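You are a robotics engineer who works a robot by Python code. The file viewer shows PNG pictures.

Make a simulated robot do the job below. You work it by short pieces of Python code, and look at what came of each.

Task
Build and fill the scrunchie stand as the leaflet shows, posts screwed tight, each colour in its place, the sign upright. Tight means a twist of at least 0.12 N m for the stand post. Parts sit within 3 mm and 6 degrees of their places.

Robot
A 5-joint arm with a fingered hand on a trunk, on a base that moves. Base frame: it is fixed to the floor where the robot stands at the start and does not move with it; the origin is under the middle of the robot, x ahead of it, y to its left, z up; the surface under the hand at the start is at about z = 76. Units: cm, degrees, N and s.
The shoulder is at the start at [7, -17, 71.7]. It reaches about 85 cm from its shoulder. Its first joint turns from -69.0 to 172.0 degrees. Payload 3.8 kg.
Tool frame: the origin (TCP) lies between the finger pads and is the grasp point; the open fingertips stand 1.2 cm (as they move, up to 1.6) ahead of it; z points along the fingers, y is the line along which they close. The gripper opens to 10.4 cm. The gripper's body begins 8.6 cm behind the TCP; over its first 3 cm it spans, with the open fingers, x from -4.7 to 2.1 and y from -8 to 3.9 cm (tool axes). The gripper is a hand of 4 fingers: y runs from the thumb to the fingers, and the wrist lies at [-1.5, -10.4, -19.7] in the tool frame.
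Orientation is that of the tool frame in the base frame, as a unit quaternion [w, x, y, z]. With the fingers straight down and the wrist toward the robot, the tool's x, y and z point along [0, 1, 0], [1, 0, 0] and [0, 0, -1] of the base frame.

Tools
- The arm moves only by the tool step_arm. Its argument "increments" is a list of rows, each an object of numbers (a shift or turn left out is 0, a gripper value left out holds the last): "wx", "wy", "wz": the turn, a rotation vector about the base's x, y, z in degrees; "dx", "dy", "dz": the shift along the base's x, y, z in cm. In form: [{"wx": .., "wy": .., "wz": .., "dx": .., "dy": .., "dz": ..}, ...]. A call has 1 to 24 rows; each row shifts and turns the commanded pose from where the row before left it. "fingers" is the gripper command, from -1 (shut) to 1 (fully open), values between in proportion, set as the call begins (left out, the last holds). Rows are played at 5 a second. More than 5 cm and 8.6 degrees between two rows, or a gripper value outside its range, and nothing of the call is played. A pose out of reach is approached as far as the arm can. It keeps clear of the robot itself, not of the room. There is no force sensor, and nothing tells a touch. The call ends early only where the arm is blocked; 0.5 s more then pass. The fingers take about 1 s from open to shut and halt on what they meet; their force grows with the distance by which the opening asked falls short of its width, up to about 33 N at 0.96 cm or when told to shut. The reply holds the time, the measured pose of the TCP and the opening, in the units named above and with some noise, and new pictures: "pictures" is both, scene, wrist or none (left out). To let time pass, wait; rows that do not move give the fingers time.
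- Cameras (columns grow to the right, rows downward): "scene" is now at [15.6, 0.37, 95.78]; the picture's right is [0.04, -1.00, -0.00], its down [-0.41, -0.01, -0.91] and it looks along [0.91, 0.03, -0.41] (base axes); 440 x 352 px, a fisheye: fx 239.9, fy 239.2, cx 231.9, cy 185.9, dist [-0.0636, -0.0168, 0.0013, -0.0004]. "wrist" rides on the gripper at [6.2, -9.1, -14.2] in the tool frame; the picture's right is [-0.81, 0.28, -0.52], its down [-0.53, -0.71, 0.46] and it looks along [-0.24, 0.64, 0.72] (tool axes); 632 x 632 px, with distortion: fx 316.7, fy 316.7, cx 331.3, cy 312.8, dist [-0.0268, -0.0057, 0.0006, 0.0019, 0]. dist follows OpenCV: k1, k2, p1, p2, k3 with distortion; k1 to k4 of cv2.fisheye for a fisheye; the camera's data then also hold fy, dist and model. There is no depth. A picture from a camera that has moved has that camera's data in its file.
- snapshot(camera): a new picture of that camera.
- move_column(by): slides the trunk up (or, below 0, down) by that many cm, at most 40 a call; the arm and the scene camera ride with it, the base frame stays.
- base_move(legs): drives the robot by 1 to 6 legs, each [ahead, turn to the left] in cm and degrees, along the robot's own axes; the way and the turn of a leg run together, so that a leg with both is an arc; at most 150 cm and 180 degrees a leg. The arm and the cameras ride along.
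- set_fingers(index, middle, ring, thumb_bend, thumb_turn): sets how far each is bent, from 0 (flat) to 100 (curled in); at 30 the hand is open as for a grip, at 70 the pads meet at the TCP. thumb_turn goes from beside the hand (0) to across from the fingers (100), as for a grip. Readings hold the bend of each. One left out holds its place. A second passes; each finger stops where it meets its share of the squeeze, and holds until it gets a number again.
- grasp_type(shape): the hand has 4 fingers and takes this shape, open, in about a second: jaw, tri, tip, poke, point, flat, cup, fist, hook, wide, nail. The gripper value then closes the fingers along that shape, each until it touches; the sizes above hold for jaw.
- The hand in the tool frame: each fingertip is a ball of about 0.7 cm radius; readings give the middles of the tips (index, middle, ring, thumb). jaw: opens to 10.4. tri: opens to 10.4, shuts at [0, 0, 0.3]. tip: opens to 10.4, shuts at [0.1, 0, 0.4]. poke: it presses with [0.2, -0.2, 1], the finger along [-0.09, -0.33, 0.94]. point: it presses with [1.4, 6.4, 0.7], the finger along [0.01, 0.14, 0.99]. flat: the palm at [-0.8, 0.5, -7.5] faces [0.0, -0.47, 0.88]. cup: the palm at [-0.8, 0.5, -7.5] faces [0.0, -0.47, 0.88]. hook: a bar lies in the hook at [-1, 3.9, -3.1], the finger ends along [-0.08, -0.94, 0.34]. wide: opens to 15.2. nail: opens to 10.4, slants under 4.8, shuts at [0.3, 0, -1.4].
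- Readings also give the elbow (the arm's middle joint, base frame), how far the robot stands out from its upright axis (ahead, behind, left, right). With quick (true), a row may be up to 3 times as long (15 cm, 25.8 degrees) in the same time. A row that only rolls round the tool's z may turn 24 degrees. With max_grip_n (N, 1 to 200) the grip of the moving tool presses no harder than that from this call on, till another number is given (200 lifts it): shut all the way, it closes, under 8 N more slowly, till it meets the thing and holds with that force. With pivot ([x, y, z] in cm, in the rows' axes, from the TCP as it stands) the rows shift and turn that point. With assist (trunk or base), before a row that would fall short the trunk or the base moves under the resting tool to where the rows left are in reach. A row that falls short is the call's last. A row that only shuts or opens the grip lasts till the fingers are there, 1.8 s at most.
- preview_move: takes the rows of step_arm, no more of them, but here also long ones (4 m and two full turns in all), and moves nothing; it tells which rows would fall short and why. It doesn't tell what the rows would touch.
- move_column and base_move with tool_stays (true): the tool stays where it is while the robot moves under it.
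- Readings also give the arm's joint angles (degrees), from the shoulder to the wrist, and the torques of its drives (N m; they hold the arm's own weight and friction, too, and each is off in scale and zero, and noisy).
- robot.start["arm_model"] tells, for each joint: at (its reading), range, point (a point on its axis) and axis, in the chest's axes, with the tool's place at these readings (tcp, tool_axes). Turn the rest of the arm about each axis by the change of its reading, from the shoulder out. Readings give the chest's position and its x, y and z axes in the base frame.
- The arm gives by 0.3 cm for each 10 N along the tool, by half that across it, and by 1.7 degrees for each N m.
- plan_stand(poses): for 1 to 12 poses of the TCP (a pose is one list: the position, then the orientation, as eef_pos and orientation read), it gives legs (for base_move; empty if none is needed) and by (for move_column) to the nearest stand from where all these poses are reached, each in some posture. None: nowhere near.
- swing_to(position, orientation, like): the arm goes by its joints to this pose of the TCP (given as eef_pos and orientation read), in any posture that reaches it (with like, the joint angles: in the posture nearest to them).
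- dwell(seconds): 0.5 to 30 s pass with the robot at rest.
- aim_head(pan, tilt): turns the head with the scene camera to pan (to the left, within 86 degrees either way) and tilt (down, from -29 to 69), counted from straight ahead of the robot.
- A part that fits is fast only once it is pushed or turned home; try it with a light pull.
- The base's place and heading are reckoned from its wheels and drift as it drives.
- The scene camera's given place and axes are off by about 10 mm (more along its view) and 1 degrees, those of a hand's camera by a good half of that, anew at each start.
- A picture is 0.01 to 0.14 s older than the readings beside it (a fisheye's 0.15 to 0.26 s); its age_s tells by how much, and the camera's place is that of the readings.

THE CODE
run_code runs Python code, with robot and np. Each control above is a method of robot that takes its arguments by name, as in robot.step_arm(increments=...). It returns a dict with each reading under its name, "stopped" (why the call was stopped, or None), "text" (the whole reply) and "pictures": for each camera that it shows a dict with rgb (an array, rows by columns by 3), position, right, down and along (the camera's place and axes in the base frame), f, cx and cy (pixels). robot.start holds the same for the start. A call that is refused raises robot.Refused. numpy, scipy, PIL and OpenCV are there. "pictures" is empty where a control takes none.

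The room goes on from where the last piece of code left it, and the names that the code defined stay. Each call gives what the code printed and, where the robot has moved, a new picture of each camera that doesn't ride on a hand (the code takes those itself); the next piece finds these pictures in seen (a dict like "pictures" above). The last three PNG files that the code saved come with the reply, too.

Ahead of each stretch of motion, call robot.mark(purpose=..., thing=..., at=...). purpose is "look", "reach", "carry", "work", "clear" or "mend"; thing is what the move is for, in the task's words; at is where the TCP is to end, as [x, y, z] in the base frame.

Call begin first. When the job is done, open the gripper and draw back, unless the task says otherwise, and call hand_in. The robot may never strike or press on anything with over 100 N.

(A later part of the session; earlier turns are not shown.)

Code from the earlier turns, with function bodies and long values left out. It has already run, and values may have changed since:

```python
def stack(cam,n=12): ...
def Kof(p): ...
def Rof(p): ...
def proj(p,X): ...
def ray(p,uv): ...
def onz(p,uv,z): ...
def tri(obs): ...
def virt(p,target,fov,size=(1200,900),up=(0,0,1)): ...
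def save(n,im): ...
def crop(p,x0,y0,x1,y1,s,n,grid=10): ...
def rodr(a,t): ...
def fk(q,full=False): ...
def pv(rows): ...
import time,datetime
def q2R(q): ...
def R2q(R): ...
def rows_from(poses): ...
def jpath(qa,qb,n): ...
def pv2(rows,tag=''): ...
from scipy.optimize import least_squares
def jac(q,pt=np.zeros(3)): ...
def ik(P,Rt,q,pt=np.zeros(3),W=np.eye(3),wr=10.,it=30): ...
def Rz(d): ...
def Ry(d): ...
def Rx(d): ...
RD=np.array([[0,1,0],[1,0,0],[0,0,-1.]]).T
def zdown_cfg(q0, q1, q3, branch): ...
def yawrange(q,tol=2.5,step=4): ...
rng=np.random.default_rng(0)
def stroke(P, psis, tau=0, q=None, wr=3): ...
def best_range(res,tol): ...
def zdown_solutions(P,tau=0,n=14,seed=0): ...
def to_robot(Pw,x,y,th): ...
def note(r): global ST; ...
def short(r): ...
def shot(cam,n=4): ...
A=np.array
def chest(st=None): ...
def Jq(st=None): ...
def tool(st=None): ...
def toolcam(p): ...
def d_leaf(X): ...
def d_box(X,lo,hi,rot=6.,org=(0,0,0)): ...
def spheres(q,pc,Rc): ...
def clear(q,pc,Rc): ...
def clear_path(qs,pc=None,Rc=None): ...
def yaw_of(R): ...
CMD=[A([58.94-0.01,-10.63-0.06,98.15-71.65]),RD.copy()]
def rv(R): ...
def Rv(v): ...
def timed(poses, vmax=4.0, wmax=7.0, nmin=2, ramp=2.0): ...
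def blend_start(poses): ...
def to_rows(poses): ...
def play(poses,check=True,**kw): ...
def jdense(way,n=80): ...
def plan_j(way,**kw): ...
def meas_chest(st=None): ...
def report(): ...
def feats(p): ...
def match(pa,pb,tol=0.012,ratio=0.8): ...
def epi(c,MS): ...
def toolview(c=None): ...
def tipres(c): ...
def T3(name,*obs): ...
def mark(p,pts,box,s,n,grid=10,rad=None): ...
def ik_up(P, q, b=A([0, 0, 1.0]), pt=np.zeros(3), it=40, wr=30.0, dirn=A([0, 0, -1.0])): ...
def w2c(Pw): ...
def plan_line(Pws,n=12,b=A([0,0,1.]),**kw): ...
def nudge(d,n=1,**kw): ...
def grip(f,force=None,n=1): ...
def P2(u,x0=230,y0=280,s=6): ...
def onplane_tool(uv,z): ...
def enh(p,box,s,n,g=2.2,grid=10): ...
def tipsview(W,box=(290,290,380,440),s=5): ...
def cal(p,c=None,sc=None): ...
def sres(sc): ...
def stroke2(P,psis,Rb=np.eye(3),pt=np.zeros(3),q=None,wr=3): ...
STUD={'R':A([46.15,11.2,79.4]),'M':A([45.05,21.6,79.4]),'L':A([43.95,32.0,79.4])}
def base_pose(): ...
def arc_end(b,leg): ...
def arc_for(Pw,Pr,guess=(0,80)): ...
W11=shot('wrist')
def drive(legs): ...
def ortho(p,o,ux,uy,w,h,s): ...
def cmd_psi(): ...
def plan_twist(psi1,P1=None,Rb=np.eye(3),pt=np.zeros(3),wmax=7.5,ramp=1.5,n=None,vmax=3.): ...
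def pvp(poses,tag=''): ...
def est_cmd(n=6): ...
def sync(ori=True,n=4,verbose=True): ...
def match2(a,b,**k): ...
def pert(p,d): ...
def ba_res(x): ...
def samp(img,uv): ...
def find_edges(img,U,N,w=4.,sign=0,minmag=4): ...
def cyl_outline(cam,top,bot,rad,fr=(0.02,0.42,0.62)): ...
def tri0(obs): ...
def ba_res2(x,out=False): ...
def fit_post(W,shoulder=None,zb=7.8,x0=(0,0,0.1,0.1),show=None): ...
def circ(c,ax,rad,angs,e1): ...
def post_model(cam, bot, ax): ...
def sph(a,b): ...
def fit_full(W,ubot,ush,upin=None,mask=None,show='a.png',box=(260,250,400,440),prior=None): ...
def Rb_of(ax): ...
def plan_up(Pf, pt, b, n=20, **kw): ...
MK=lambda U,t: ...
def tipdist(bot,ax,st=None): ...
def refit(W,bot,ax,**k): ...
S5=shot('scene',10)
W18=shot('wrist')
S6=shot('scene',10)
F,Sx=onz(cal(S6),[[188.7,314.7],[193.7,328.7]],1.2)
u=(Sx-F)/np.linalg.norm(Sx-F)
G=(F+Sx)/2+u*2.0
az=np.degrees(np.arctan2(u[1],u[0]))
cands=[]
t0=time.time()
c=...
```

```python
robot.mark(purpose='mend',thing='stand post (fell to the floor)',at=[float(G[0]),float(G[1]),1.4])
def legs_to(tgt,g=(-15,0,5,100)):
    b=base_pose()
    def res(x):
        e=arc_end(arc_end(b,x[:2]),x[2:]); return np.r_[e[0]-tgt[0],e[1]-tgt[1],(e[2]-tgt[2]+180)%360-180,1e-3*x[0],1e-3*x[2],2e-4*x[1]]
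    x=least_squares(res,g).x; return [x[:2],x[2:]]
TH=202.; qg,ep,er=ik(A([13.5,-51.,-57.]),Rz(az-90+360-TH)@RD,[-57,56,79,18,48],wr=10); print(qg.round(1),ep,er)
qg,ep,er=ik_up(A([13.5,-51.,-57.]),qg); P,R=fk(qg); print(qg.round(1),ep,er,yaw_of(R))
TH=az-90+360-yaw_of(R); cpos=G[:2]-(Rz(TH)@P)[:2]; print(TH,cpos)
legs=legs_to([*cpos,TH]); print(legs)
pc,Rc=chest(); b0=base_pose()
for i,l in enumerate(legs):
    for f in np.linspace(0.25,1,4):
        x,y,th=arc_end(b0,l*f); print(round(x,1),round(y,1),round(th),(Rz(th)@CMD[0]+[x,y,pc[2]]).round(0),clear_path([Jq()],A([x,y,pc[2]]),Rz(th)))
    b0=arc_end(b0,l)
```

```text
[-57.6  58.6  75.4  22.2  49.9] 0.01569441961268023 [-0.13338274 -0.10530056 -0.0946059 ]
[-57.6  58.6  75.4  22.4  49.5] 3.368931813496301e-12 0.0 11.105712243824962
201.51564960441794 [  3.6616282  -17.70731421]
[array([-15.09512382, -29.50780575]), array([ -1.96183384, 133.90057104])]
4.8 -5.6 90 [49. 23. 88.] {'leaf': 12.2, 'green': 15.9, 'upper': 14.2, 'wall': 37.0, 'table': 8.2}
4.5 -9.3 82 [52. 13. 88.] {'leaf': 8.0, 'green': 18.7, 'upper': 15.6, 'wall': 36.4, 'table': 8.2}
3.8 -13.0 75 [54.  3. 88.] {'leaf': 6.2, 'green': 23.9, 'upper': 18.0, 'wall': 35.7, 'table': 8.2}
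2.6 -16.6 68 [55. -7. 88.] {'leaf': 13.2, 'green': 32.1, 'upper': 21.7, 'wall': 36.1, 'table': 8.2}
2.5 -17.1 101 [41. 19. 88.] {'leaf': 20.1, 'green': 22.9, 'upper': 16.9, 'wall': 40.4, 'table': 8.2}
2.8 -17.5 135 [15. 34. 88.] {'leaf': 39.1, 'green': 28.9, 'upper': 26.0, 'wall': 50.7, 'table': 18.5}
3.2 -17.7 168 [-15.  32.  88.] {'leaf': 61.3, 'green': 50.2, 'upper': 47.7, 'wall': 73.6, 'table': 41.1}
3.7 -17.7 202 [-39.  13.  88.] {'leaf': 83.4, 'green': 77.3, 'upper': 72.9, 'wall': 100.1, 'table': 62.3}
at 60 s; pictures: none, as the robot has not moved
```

```python
r=note(robot.grasp_type(shape='jaw')); print(r['bend'],r['finger_gap'])
r=drive([[-17.4,0],[3.6,TH-base_pose()[2]]])
sync(); qs,poses=plan_j([qg]); r=play(poses,fingers=0.3,max_grip_n=200); short(r)
pc,Rc=chest(); print('elbow',r['elbow'])
r=note(robot.move_column(by=-40)); short(r)
W19=shot('wrist'); mark(W19,[F,Sx],(0,0,632,632),2,'a.png',20)
```

```text
[33.0, 32.0, 35.0, 35.0, 98.0] 9.71
t 69.1 stopped None pos [-39.05, 13.62, 88.2] q [0.031, 0.764, -0.643, 0.051] gap 9.63 bend [32.0, 30.0, 30.0, 35.0, 97.0] 
  J [-53.1  71.4 101.9 -13.5  84.7] T [0.82 7.56 2.48 0.19 0.2 ] robot [3.67, -17.57, -158.8] chest [3.73, -17.61, 138.86] [-0.9317, -0.3633, -0.0006]
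base [   3.73  -17.61 -158.7 ]
sync: cmd-mine [-0.01 -0.04  0.07] meas-cmd [ 0.07 -0.04 -0.05]
t 72.1 stopped None pos [-27.36, 25.02, 81.72] q [-0.001, 0.876, -0.482, -0.001] gap 6.92 bend [44.0, 44.0, 44.0, 43.0, 99.0] 
  J [-57.5  58.4  75.4  22.2  49.1] T [-3.23  7.33  1.13  0.42  0.18] robot [3.67, -17.57, -158.8] chest [3.77, -17.58, 138.86] [-0.9317, -0.3631, -0.0002]
elbow [-7.23, 27.62, 126.7]
t 77.0 stopped None pos [-27.27, 24.97, 41.7] q [-0.001, 0.876, -0.482, -0.001] gap 6.92 bend [44.0, 44.0, 44.0, 43.0, 99.0] 
  J [-57.5  58.5  75.5  22.1  49.3] T [-3.33  7.01  1.53  0.26  0.15] robot [3.67, -17.57, -158.8] chest [3.78, -17.64, 98.9] [-0.9317, -0.3631, 0.0]
at 77 s; pictures: scene, a.png
```

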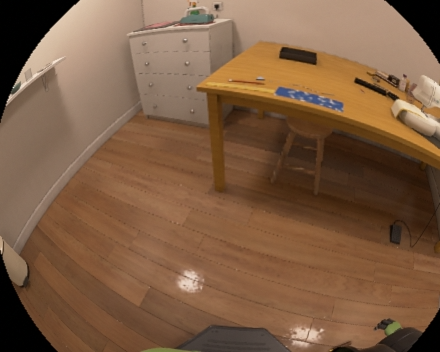

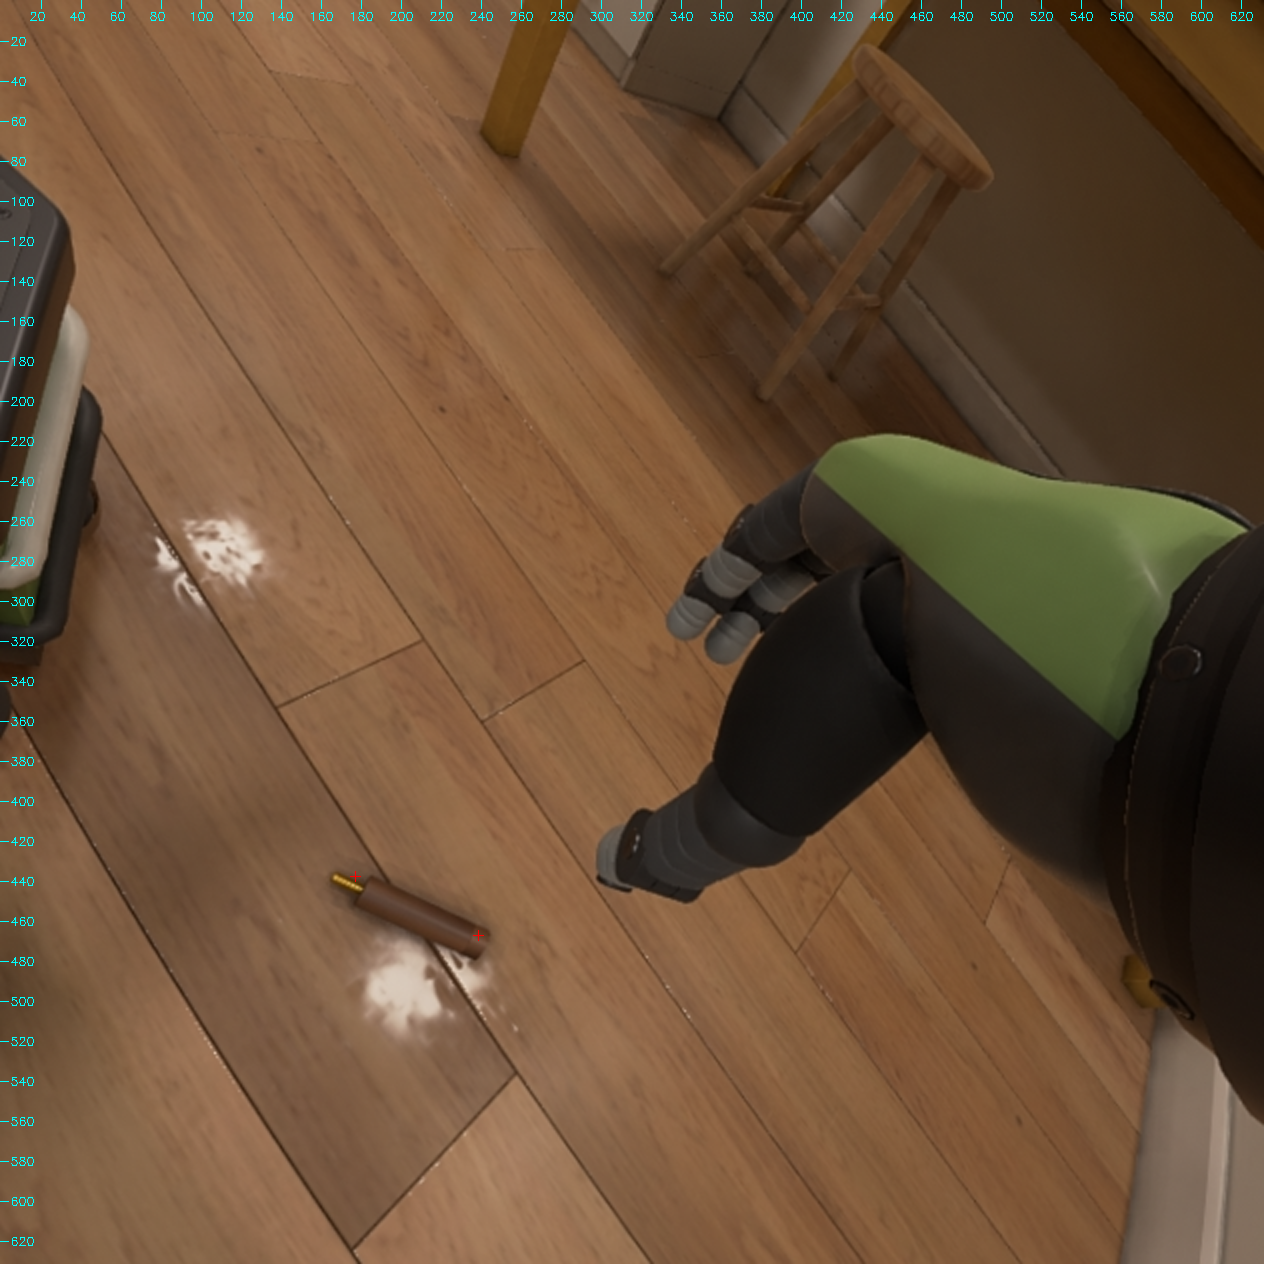

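```python
Sx,F=onz(cal(W19),[[181,444.3],[241,471.5]],1.18); u=(Sx-F)/np.linalg.norm(Sx-F); az=np.degrees(np.arctan2(u[1],u[0])); print(F.round(2),Sx.round(2),np.linalg.norm(Sx-F),az,'tool x az',yaw_of(tool()[1])+90)
G=F+u*7.4; sync()
qs,poses=plan_line([[G[0],G[1],41.7]],vmax=1.5); print(yaw_of(poses[-1][1])+base_pose()[2]+90,qs[-1].round(1))
r=play(poses); r=note(robot.move_column(by=-32.5)); short(r)
W20=shot('wrist'); mark(W20,[F,Sx],(150,290,420,520),5,'a.png')
```

```text
[-31.53  31.73   1.18] [-25.83  23.08   1.18] 10.360697235611775 -56.64510061220788 tool x az -57.64173323748224
sync: cmd-mine [-0.02 -0.07 -0.11] meas-cmd [-0.02  0.07 -0.08]
-59.289581105829 [-56.9  58.1  74.1  22.5  50.4]
t 81.8 stopped None pos [-27.49, 25.76, 9.07] q [0.001, 0.869, -0.495, 0.001] gap 6.92 bend [44.0, 44.0, 44.0, 43.0, 99.0] 
  J [-56.8  58.1  74.1  22.5  50.6] T [-3.53  7.44  0.92  0.34  0.17] robot [3.67, -17.57, -158.8] chest [3.84, -17.61, 66.34] [-0.9317, -0.3631, 0.0]
at 82 s; pictures: scene, a.png
```

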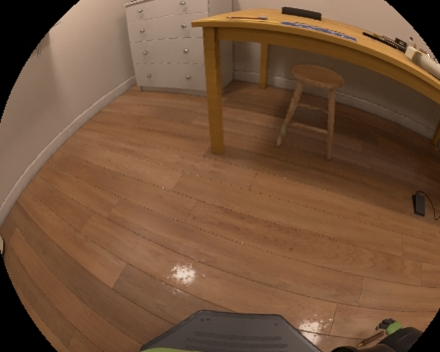

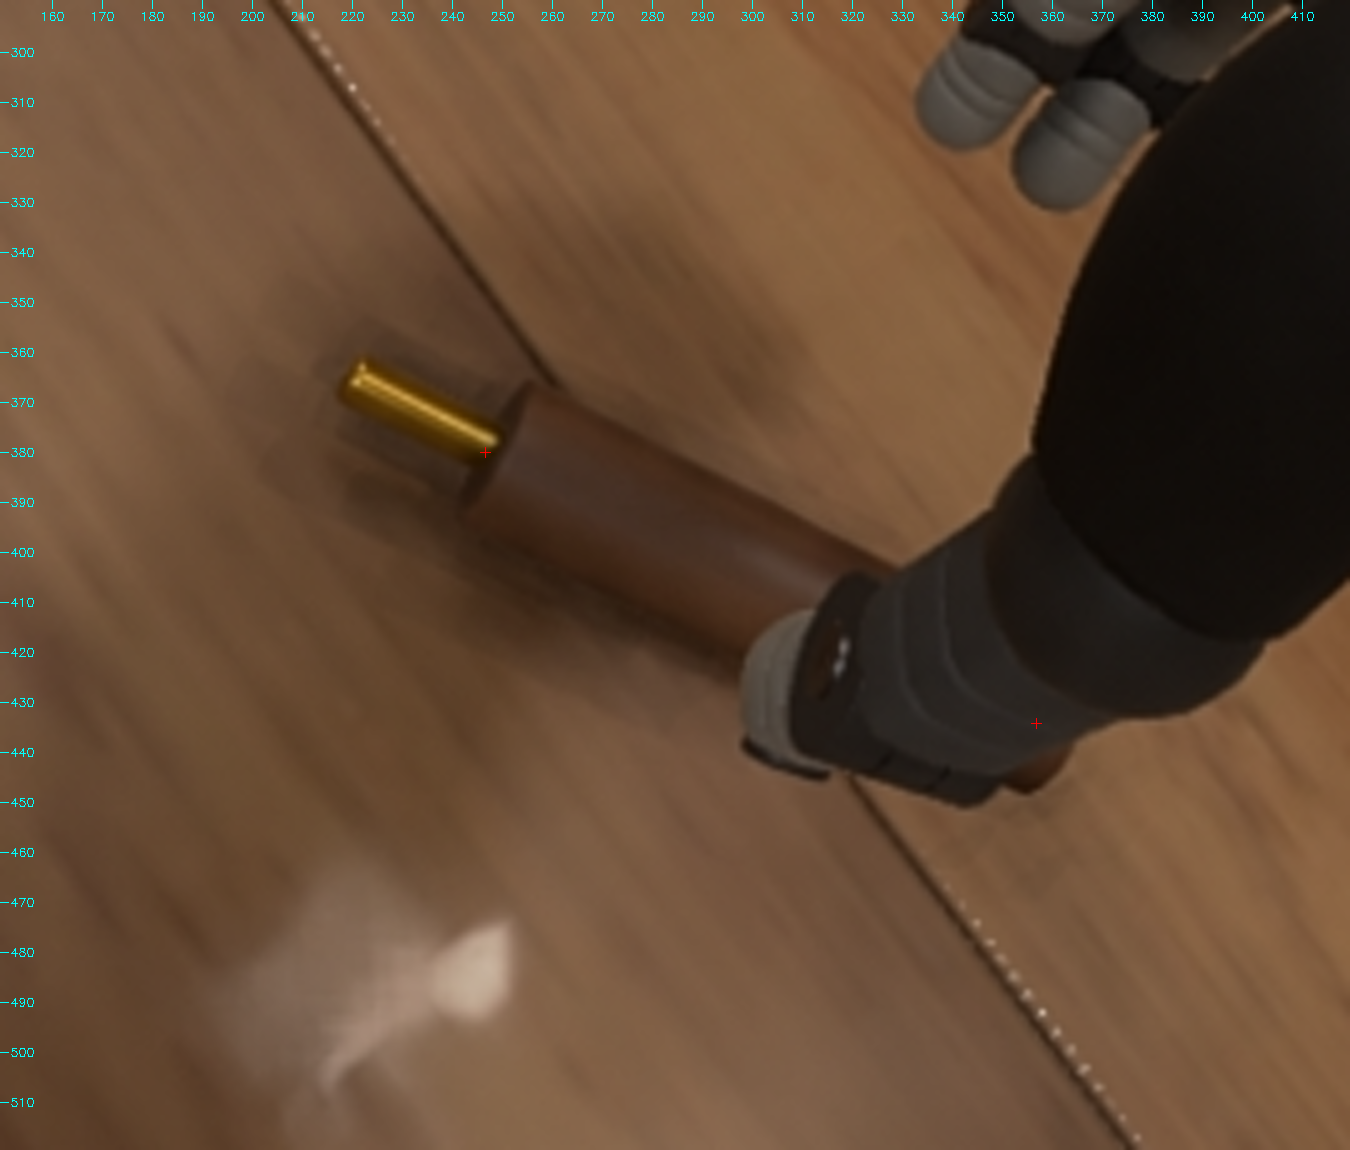

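```python
Sx=T3('sh',(W19,(181,444.3)),(W20,(249,379.2))); Pn=T3('pin',(W19,(166,437.7)),(W20,(220,365.7)))
Sx,Pn,F=onz(cal(W20),[[249,379.2],[220,365.7],[357,434]],1.18); print(Sx,Pn,F)
u=(Pn-F)/np.linalg.norm(Pn-F); G=Sx-u*3.1; print(G,tool()[0],np.degrees(np.arctan2(u[1],u[0])))
r=note(robot.grasp_type(shape='tri')); sync()
qs,poses=plan_line([[G[0],G[1],9.07]],vmax=1.5); print(yaw_of(poses[-1][1])+base_pose()[2]+90)
r=play(poses,fingers=0.0)
r=note(robot.move_column(by=-(r['eef_pos'][2]-1.4))); short(r); print(r['fingertips'])
W21=shot('wrist'); save('a.png',tipsview(W21,(220,280,440,460),5))
p,R=tool(); print(R.T@(Sx-p),R.T@(F-p))
```

```text
sh [-25.72  23.13   1.84] [[0.2, 0.2], [-0.3, -0.4]]
pin [-24.42  21.19   1.71] [[0.5, 0.3], [-1.0, -0.7]]
[-26.02471789  23.10988047   1.18      ] [-24.66544536  21.17021786   1.18      ] [-31.56726265  31.73045747   1.18      ]
[-27.72068227  25.70481879   1.18      ] [-27.49  25.76   9.07] -56.83272005251245
sync: cmd-mine [ 0.04 -0.02 -0.02] meas-cmd [-0.03 -0.16 -0.06]
-60.63122496797672
t 86.3 stopped None pos [-27.65, 25.74, 1.44] q [0.0, 0.863, -0.505, 0.001] gap 5.19 bend [50.0, 50.0, 95.0, 50.0, 100.0] 
  J [-56.4  57.9  73.8  21.9  51.4] T [-3.85  7.22  1.49  0.27  0.15] robot [3.67, -17.57, -158.8] chest [3.79, -17.54, 58.7] [-0.9317, -0.3631, 0.0]
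[[0.82, 3.32, 0.37], [-0.86, 3.29, 0.35], [-2.57, -0.65, -5.51], [0.01, -3.35, 0.31]]
[ 3.08864603 -0.12832046  0.26546226] [-7.14182725  0.48096825  0.2471853 ]
at 86 s; pictures: scene, t.png, a.png
```

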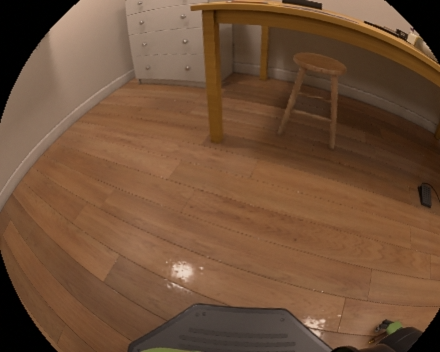

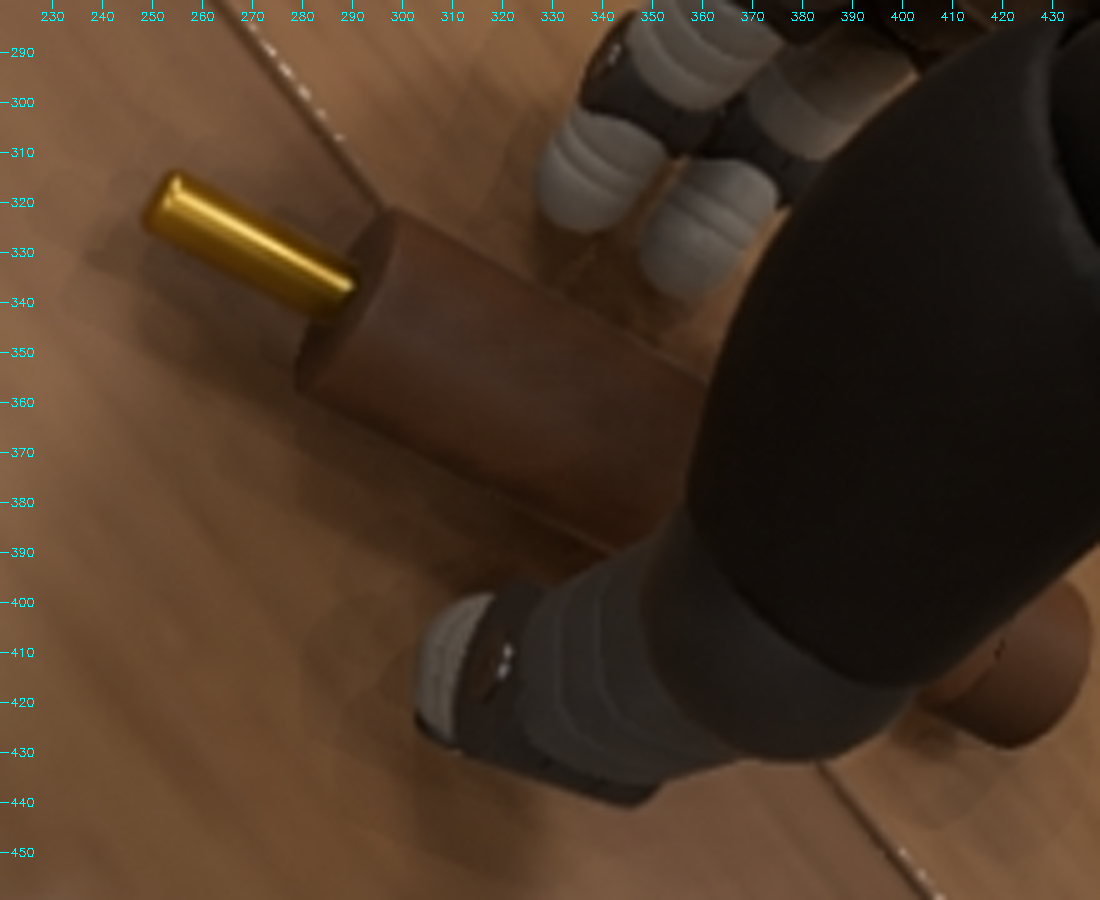

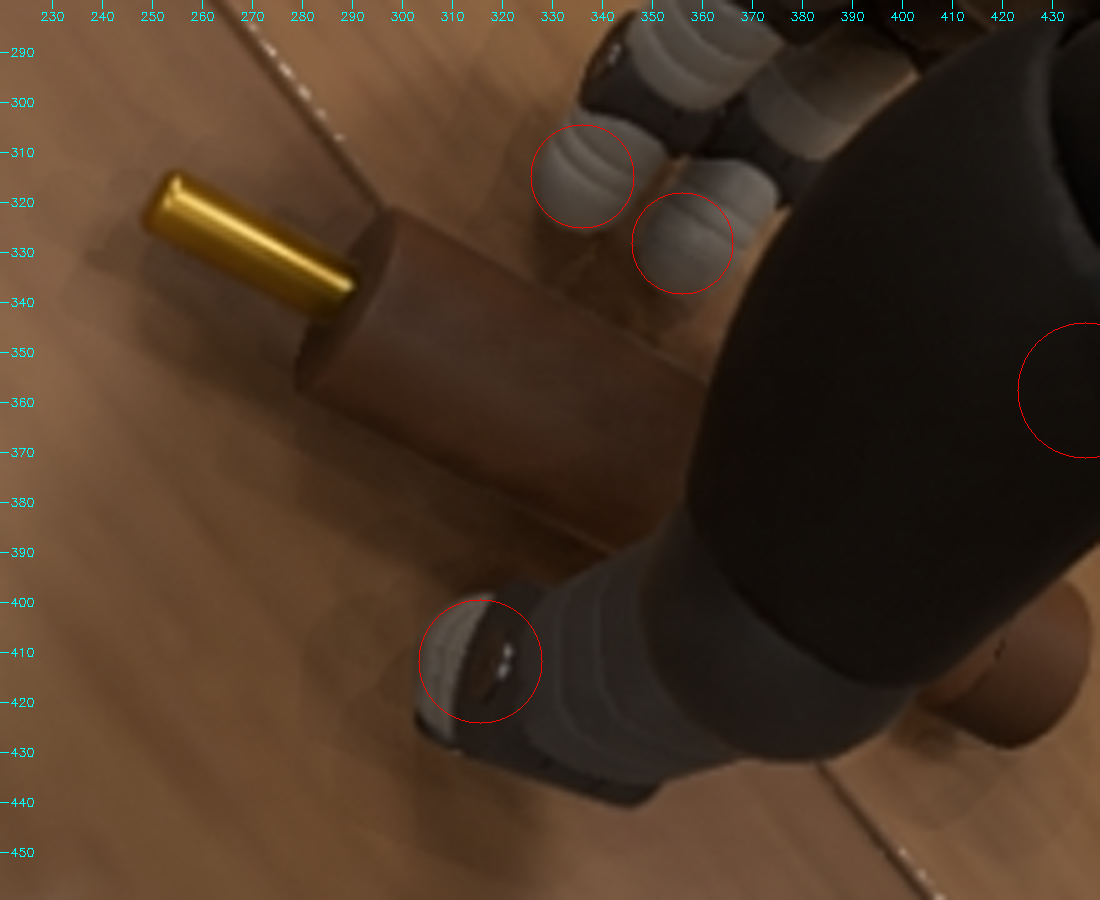

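```python
r=grip(-0.65); short(r); print(r['fingertips'])
W22=shot('wrist')
r=note(robot.move_column(by=5)); short(r); print(r['fingertips'])
W23=shot('wrist'); save('a.png',np.vstack([tipsview(W,(230,295,450,440),4) for W in (W22,W23)]))
```

```text
t 87.8 stopped None pos [-27.64, 25.72, 1.42] q [0.0, 0.863, -0.505, 0.001] gap 1.98 bend [63.0, 63.0, 98.0, 62.0, 100.0] 
  J [-56.3  57.8  73.8  21.8  51.4] T [-3.93  7.6   1.23  0.33  0.19] robot [3.67, -17.57, -158.8] chest [3.79, -17.54, 58.7] [-0.9317, -0.3631, 0.0]
[[0.83, 1.69, 0.43], [-0.91, 1.69, 0.24], [-2.44, -0.67, -5.97], [0.02, -1.65, 0.2]]
t 89.0 stopped None pos [-27.7, 25.67, 6.26] q [0.0, 0.863, -0.506, 0.001] gap 1.94 bend [63.0, 62.0, 100.0, 62.0, 100.0] 
  J [-56.3  57.8  74.   21.7  51.3] T [-3.53  8.24  1.21  0.44  0.22] robot [3.67, -17.57, -158.8] chest [3.82, -17.49, 63.75] [-0.9317, -0.3631, 0.0]
[[0.91, 1.6, 0.41], [-0.87, 1.63, 0.39], [-2.49, -0.42, -6.58], [0.01, -1.76, 0.28]]
at 89 s; pictures: scene, t.png, a.png
```

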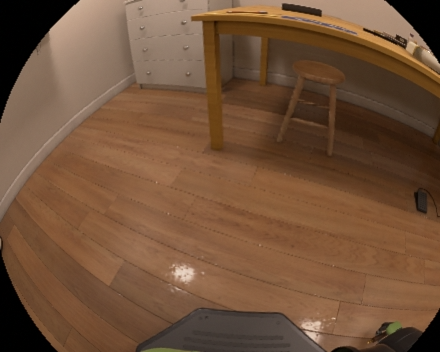

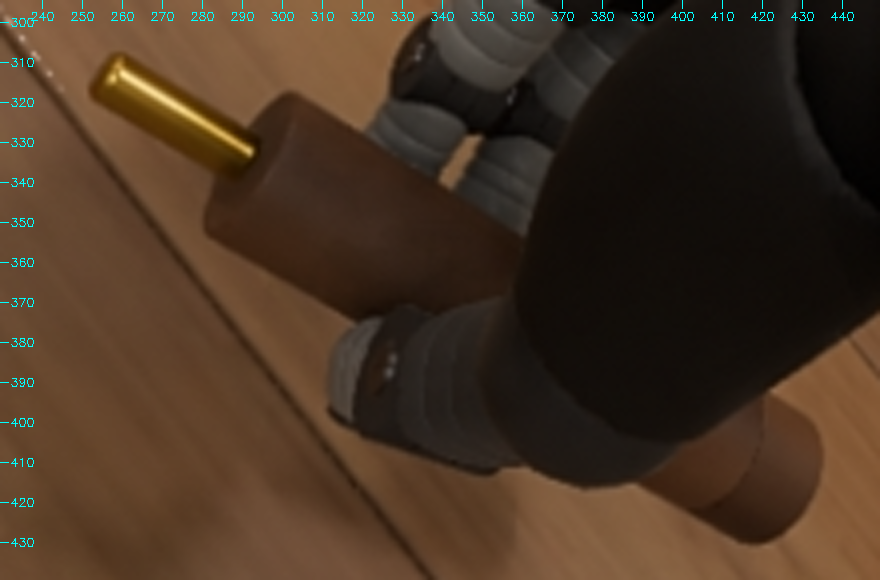

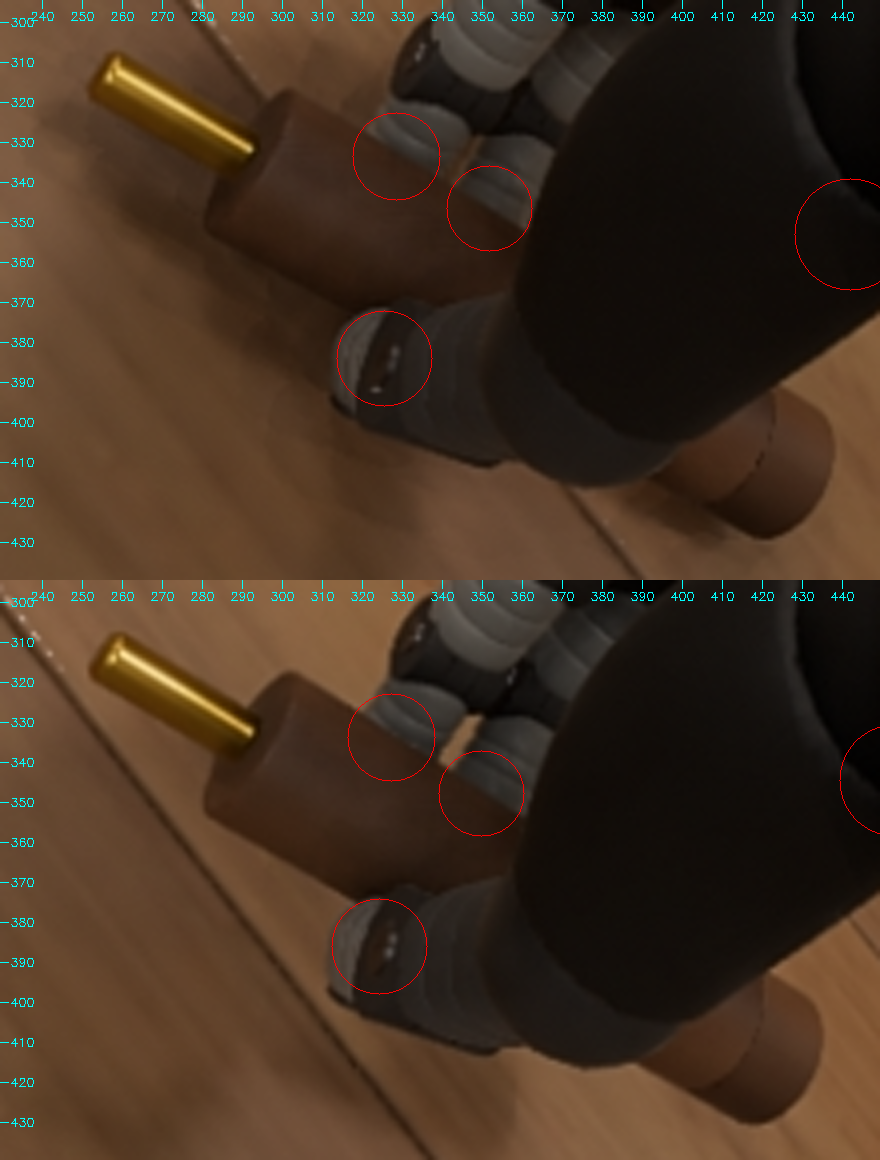

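```python
r=note(robot.move_column(by=40)); short(r); W24=shot('wrist'); save('a.png',np.vstack([tipsview(W,(230,295,450,440),4) for W in (W23,W24)]))
BX=A([-1.,0,0]); FOOT=A([-7.4,0,0])
def up_solutions(P,b,pt=np.zeros(3),n=40,seed=0):
    rg=np.random.default_rng(seed); sols=[]
    for i in range(n):
        q=rg.uniform([-60,-10,10,-100,-170],[120,100,130,100,170])
        q,ep,er=ik_up(A(P,float),q,b=b,pt=pt,it=60,wr=15)
        if ep<0.05 and er<0.3 and not any(np.abs(q-s).max()<4 for s in sols): sols.append(q)
    return sols
def sph_table(q,pc,Rc):
    S=spheres(q,pc,Rc); return S
bx,by,bth=4.5,-1.8,97.1
for zr in (-60,-55,-50,-45,-40,-35,-30,-25,-20):
    for q in up_solutions([28.4,-43.5,zr],BX,FOOT):
        p,R,pts,axs=fk(q,True); pc=A([bx,by,79.65-zr]); a=Rz(bth)@axs[4]
        Rt=[]
        for s_ in (1,-1):
            qq=q.copy(); y=0
            while y<60:
                qn,ep,er=ik(p+R@FOOT,Rz(s_*(y+2))@R,qq,pt=FOOT,W=np.diag([1,1,3.]),wr=3,it=8)
                if ep>0.1 or np.hypot(er[0],er[1])>2 or abs(er[2])>1: break
                qq=qn;y+=2
            Rt.append(y)
        print(zr,q.round(0),'roll axis az',round(np.degrees(np.arctan2(a[1],a[0]))),'twist',Rt,'elbow',(Rz(bth)@pts[2]+pc).round(0),clear_path([q],pc,Rz(bth)))
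```

```text
t 94.2 stopped None pos [-27.76, 25.73, 46.34] q [-0.001, 0.863, -0.505, 0.002] gap 1.94 bend [63.0, 63.0, 100.0, 63.0, 100.0] 
  J [-56.5  58.1  74.1  21.8  51.6] T [-3.9   8.27  1.33  0.42  0.25] robot [3.67, -17.57, -158.8] chest [3.77, -17.65, 103.56] [-0.9317, -0.3631, 0.0]
-60 [ -6.  30.  11.  86. 120.] roll axis az 101 twist [2, 2] elbow [ 37.   9. 110.] {'leaf': 5.1, 'green': 24.2, 'upper': 36.7, 'wall': 38.5, 'table': 0.0}
-55 [-21.  38.  39.  77. 125.] roll axis az 113 twist [0, 0] elbow [ 42.   3. 109.] {'leaf': 1.7, 'green': 21.4, 'upper': 36.0, 'wall': 34.1, 'table': 0.0}
-50 [-27.  46.  50.  76. 130.] roll axis az 122 twist [0, 0] elbow [ 46.   2. 107.] {'leaf': -0.7, 'green': 19.4, 'upper': 35.7, 'wall': 30.9, 'table': 0.0}
-45 [-31.  54.  56.  79. 134.] roll axis az 132 twist [0, 0] elbow [ 49.   3. 106.] {'leaf': -2.7, 'green': 17.5, 'upper': 35.7, 'wall': 27.8, 'table': 0.0}
-40 [-33.  62.  60.  85. 138.] roll axis az 143 twist [0, 0] elbow [ 51.   5. 105.] {'leaf': -4.2, 'green': 16.1, 'upper': 35.7, 'wall': 25.2, 'table': 0.0}
-35 [-34.  70.  62.  91. 141.] roll axis az 154 twist [0, 0] elbow [ 53.   7. 103.] {'leaf': -5.2, 'green': 14.6, 'upper': 36.3, 'wall': 23.2, 'table': 0.0}
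-30 [-34.  77.  63.  98. 144.] roll axis az 164 twist [0, 0] elbow [ 54.  10. 102.] {'leaf': -5.4, 'green': 13.6, 'upper': 37.4, 'wall': 22.0, 'table': 0.0}
-25 [-32.  83.  64. 105. 148.] roll axis az 174 twist [0, 0] elbow [ 54.  12. 100.] {'leaf': -5.0, 'green': 13.6, 'upper': 39.1, 'wall': 21.5, 'table': 0.0}
-20 [-28.  88.  65. 112. 152.] roll axis az -177 twist [2, 0] elbow [54. 14. 97.] {'leaf': -4.3, 'green': 14.7, 'upper': 41.3, 'wall': 21.6, 'table': 0.0}
at 94 s; pictures: scene, t.png, a.png
```

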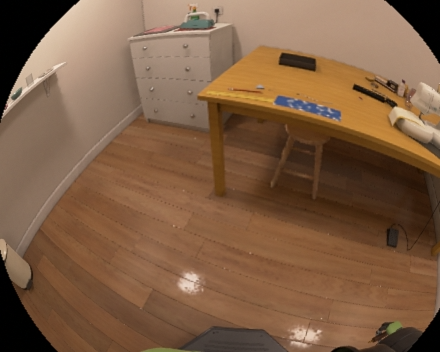

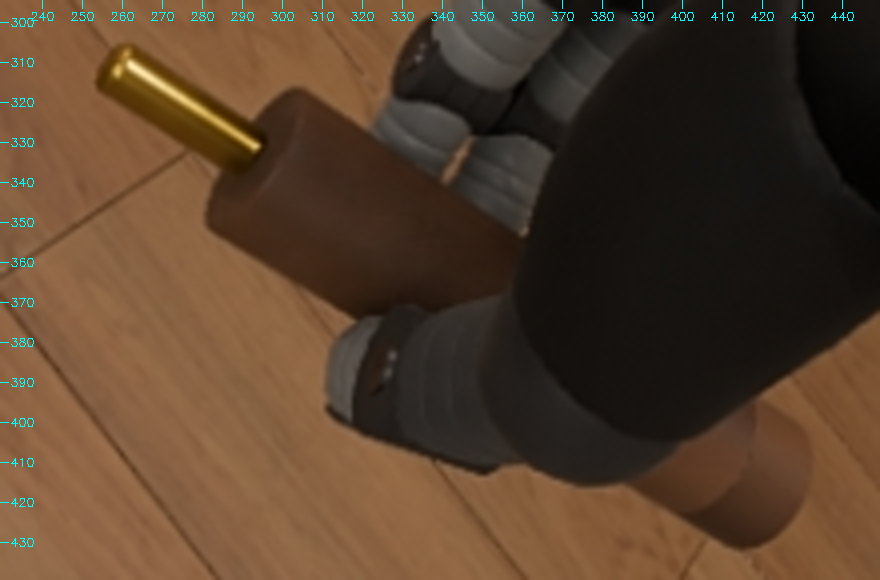

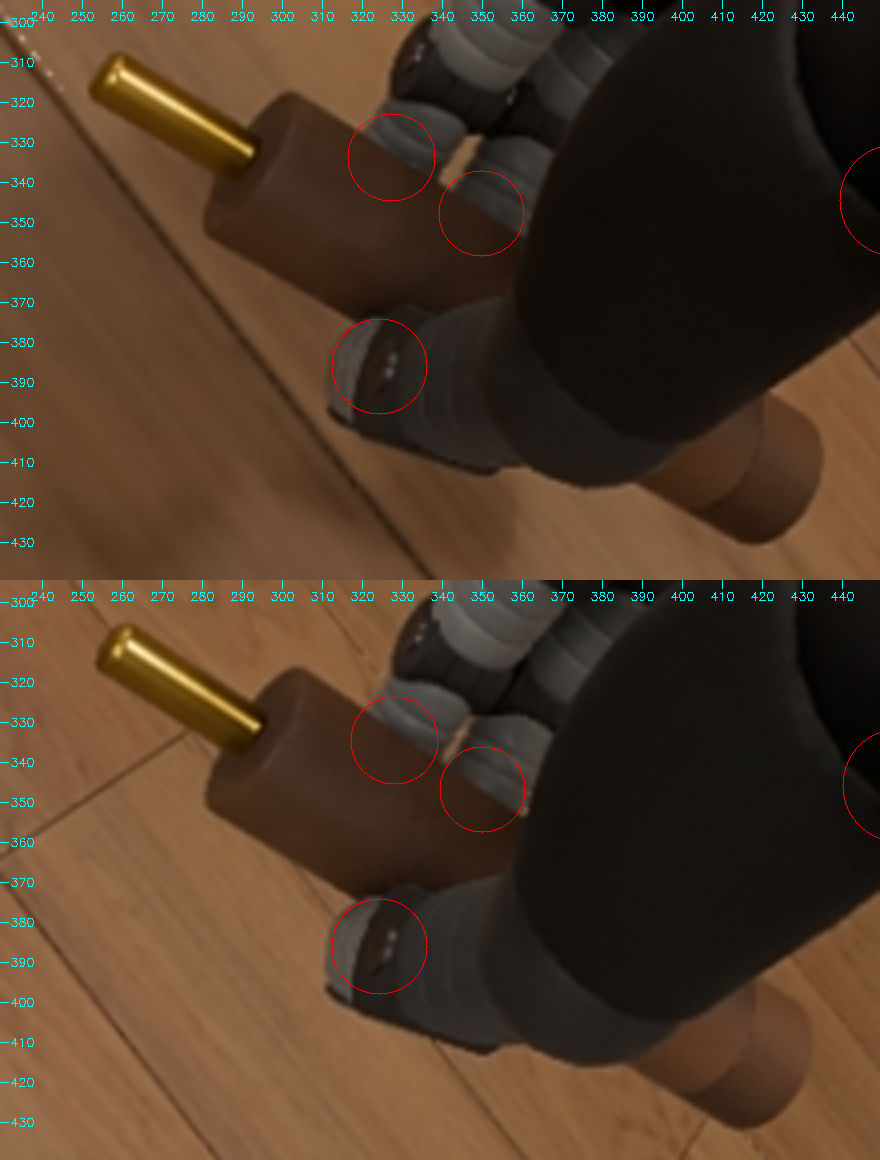

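```python
x,y,th=base_pose(); d=STUD['L'][:2]-A([x,y]); D=np.linalg.norm(d); Pr=A([np.sqrt(D*D-17**2),-17,-53.]); TH=np.degrees(np.arctan2(d[1],d[0])+np.arcsin(17/D)); print(Pr,TH)
sols=up_solutions(Pr,BX,FOOT); print([s_.round(0) for s_ in sols])
qt=[s_ for s_ in sols if abs(s_[1])<3 and s_[4]>0][0]
sync(); qs,poses=plan_j([qt],vmax=4,wmax=7); print(len(poses),clear_path(qs),clear_path([qt],A([x,y,132.65]),Rz(TH)))
r=play(poses); short(r); print(r['fingertips'])
r=note(robot.move_column(by=37)); short(r)
W25=shot('wrist'); save('a.png',np.vstack([tipsview(W,(230,295,450,440),4) for W in (W24,W25)]))
pc,Rc=chest()
for t_ in np.linspace(th%360,TH,8): print(round(t_),(Rz(t_)@(CMD[0]+CMD[1]@FOOT)+pc).round(0),clear_path([qt],pc,Rz(t_)))
```

```text
[ 61.62615374 -17.         -53.        ] 66.24447258780273
[array([ 8.,  4., 58., 24., 94.])]
Traceback (most recent call last):
  File "code63", line 4, in <module>
    qt=[s_ for s_ in sols if abs(s_[1])<3 and s_[4]>0][0]
       ~~~~~~~~~~~~~~~~~~~~~~~~~~~~~~~~~~~~~~~~~~~~~~~^^^
IndexError: list index out of range
at 94 s; pictures: none, as the robot has not moved
```

```python
qt=sols[0]
sync(); qs,poses=plan_j([qt],vmax=4,wmax=7); print(len(poses),clear_path(qs),clear_path([qt],A([x,y,132.65]),Rz(TH)))
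r=play(poses); short(r); print(r['fingertips'])
r=note(robot.move_column(by=37)); short(r)
W25=shot('wrist'); save('a.png',np.vstack([tipsview(W,(230,295,450,440),4) for W in (W24,W25)]))
pc,Rc=chest()
for t_ in np.linspace(th%360,TH,8): print(round(t_),(Rz(t_)@(CMD[0]+CMD[1]@FOOT)+pc).round(0),clear_path([qt],pc,Rz(t_)))
```

```text
sync: cmd-mine [-0.07 -0.01  0.09] meas-cmd [ 0.02 -0.04  0.01]
20 {'leaf': 58.0, 'green': 70.7, 'upper': 81.5, 'wall': 92.6, 'table': 32.3} {'leaf': 12.2, 'green': 27.7, 'upper': 44.8, 'wall': 41.6, 'table': 0.0}
t 98.5 stopped None pos [-59.95, -24.21, 58.1] q [0.62, 0.341, -0.619, 0.342] gap 1.97 bend [63.0, 63.0, 100.0, 62.0, 100.0] 
  J [ 8.3  3.8 58.2 23.5 93.7] T [8.37 1.39 7.37 0.85 0.13] robot [3.67, -17.57, -158.8] chest [3.77, -17.68, 103.57] [-0.9318, -0.3631, -0.0001]
[[0.82, 1.62, 0.45], [-0.84, 1.6, 0.45], [-2.49, -0.53, -6.54], [0.01, -1.76, 0.28]]
t 103.6 stopped None pos [-59.86, -24.28, 94.98] q [0.619, 0.343, -0.618, 0.341] gap 1.99 bend [63.0, 62.0, 98.0, 62.0, 100.0] 
  J [ 8.   3.8 59.  23.  93.7] T [8.25 1.59 7.45 0.96 0.15] robot [3.67, -17.57, -158.8] chest [3.8, -17.58, 140.38] [-0.9317, -0.3631, -0.0001]
201 [-60. -24.  87.] {'leaf': 76.7, 'green': 80.0, 'upper': 75.2, 'wall': 101.7, 'table': 53.4}
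182 [-58.  -3.  87.] {'leaf': 70.9, 'green': 73.9, 'upper': 69.7, 'wall': 96.1, 'table': 48.2}
163 [-50.  17.  87.] {'leaf': 64.2, 'green': 67.3, 'upper': 63.3, 'wall': 89.7, 'table': 42.0}
143 [-36.  33.  87.] {'leaf': 57.0, 'green': 60.4, 'upper': 56.8, 'wall': 83.0, 'table': 35.5}
124 [-17.  43.  87.] {'leaf': 50.1, 'green': 53.9, 'upper': 50.8, 'wall': 76.9, 'table': 29.9}
105 [ 4. 46. 87.] {'leaf': 43.6, 'green': 48.6, 'upper': 46.1, 'wall': 71.4, 'table': 18.6}
86 [26. 43. 87.] {'leaf': 31.2, 'green': 36.1, 'upper': 43.2, 'wall': 58.1, 'table': 9.5}
66 [44. 32. 87.] {'leaf': 16.0, 'green': 22.1, 'upper': 42.3, 'wall': 41.6, 'table': 7.8}
at 104 s; pictures: scene, t.png, a.png
```

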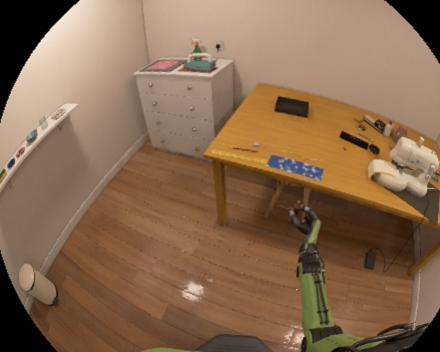

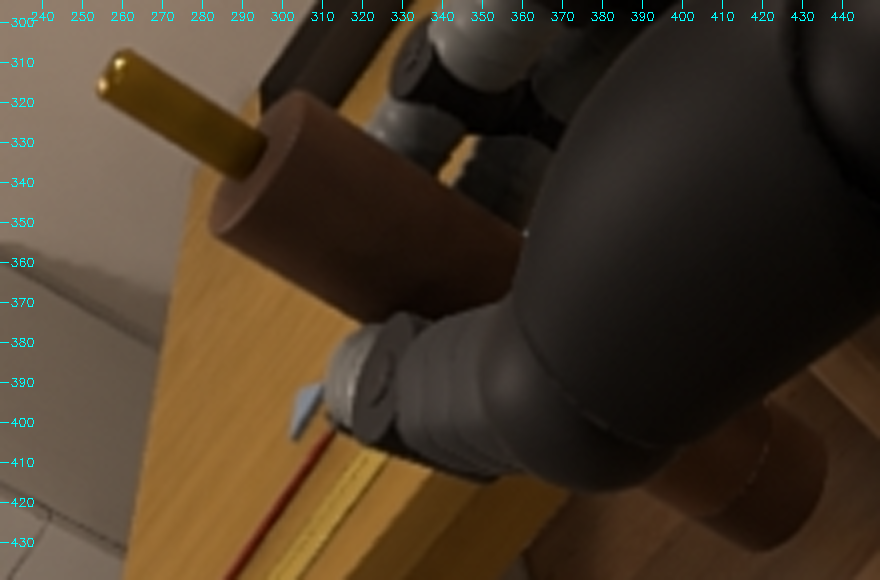

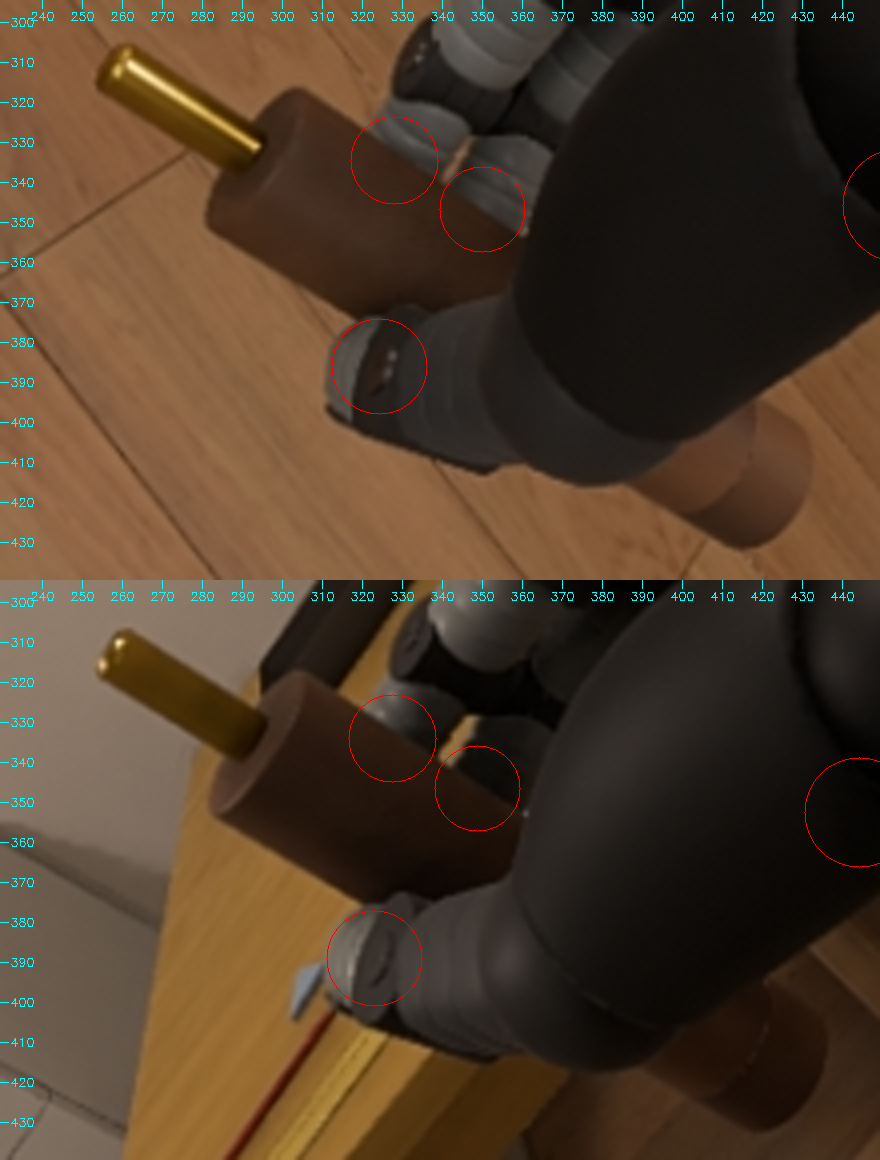

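```python
r=drive([[0,TH-base_pose()[2]%360]]); print(r['fingertips'])
W26=shot('wrist'); S7=shot('scene',8); mark(W26,list(STUD.values()),(0,0,632,632),2,'a.png',20); crop(W26,230,290,520,530,5,'b.png')
```

```text
t 110.2 stopped None pos [42.7, 33.13, 94.98] q [-0.558, 0.433, 0.559, 0.434] gap 2.0 bend [63.0, 63.0, 98.0, 62.0, 100.0] 
  J [ 7.9  3.8 59.2 22.9 93.7] T [8.76 1.12 7.22 0.95 0.13] robot [3.81, -17.46, 68.3] chest [3.85, -17.6, 140.38] [0.3753, 0.9269, -0.0001]
base [  3.85 -17.6   67.96]
[[0.83, 1.55, 0.31], [-0.94, 1.53, 0.48], [-2.57, -0.56, -5.99], [-0.04, -1.82, 0.31]]
at 110 s; pictures: scene, a.png, b.png
```

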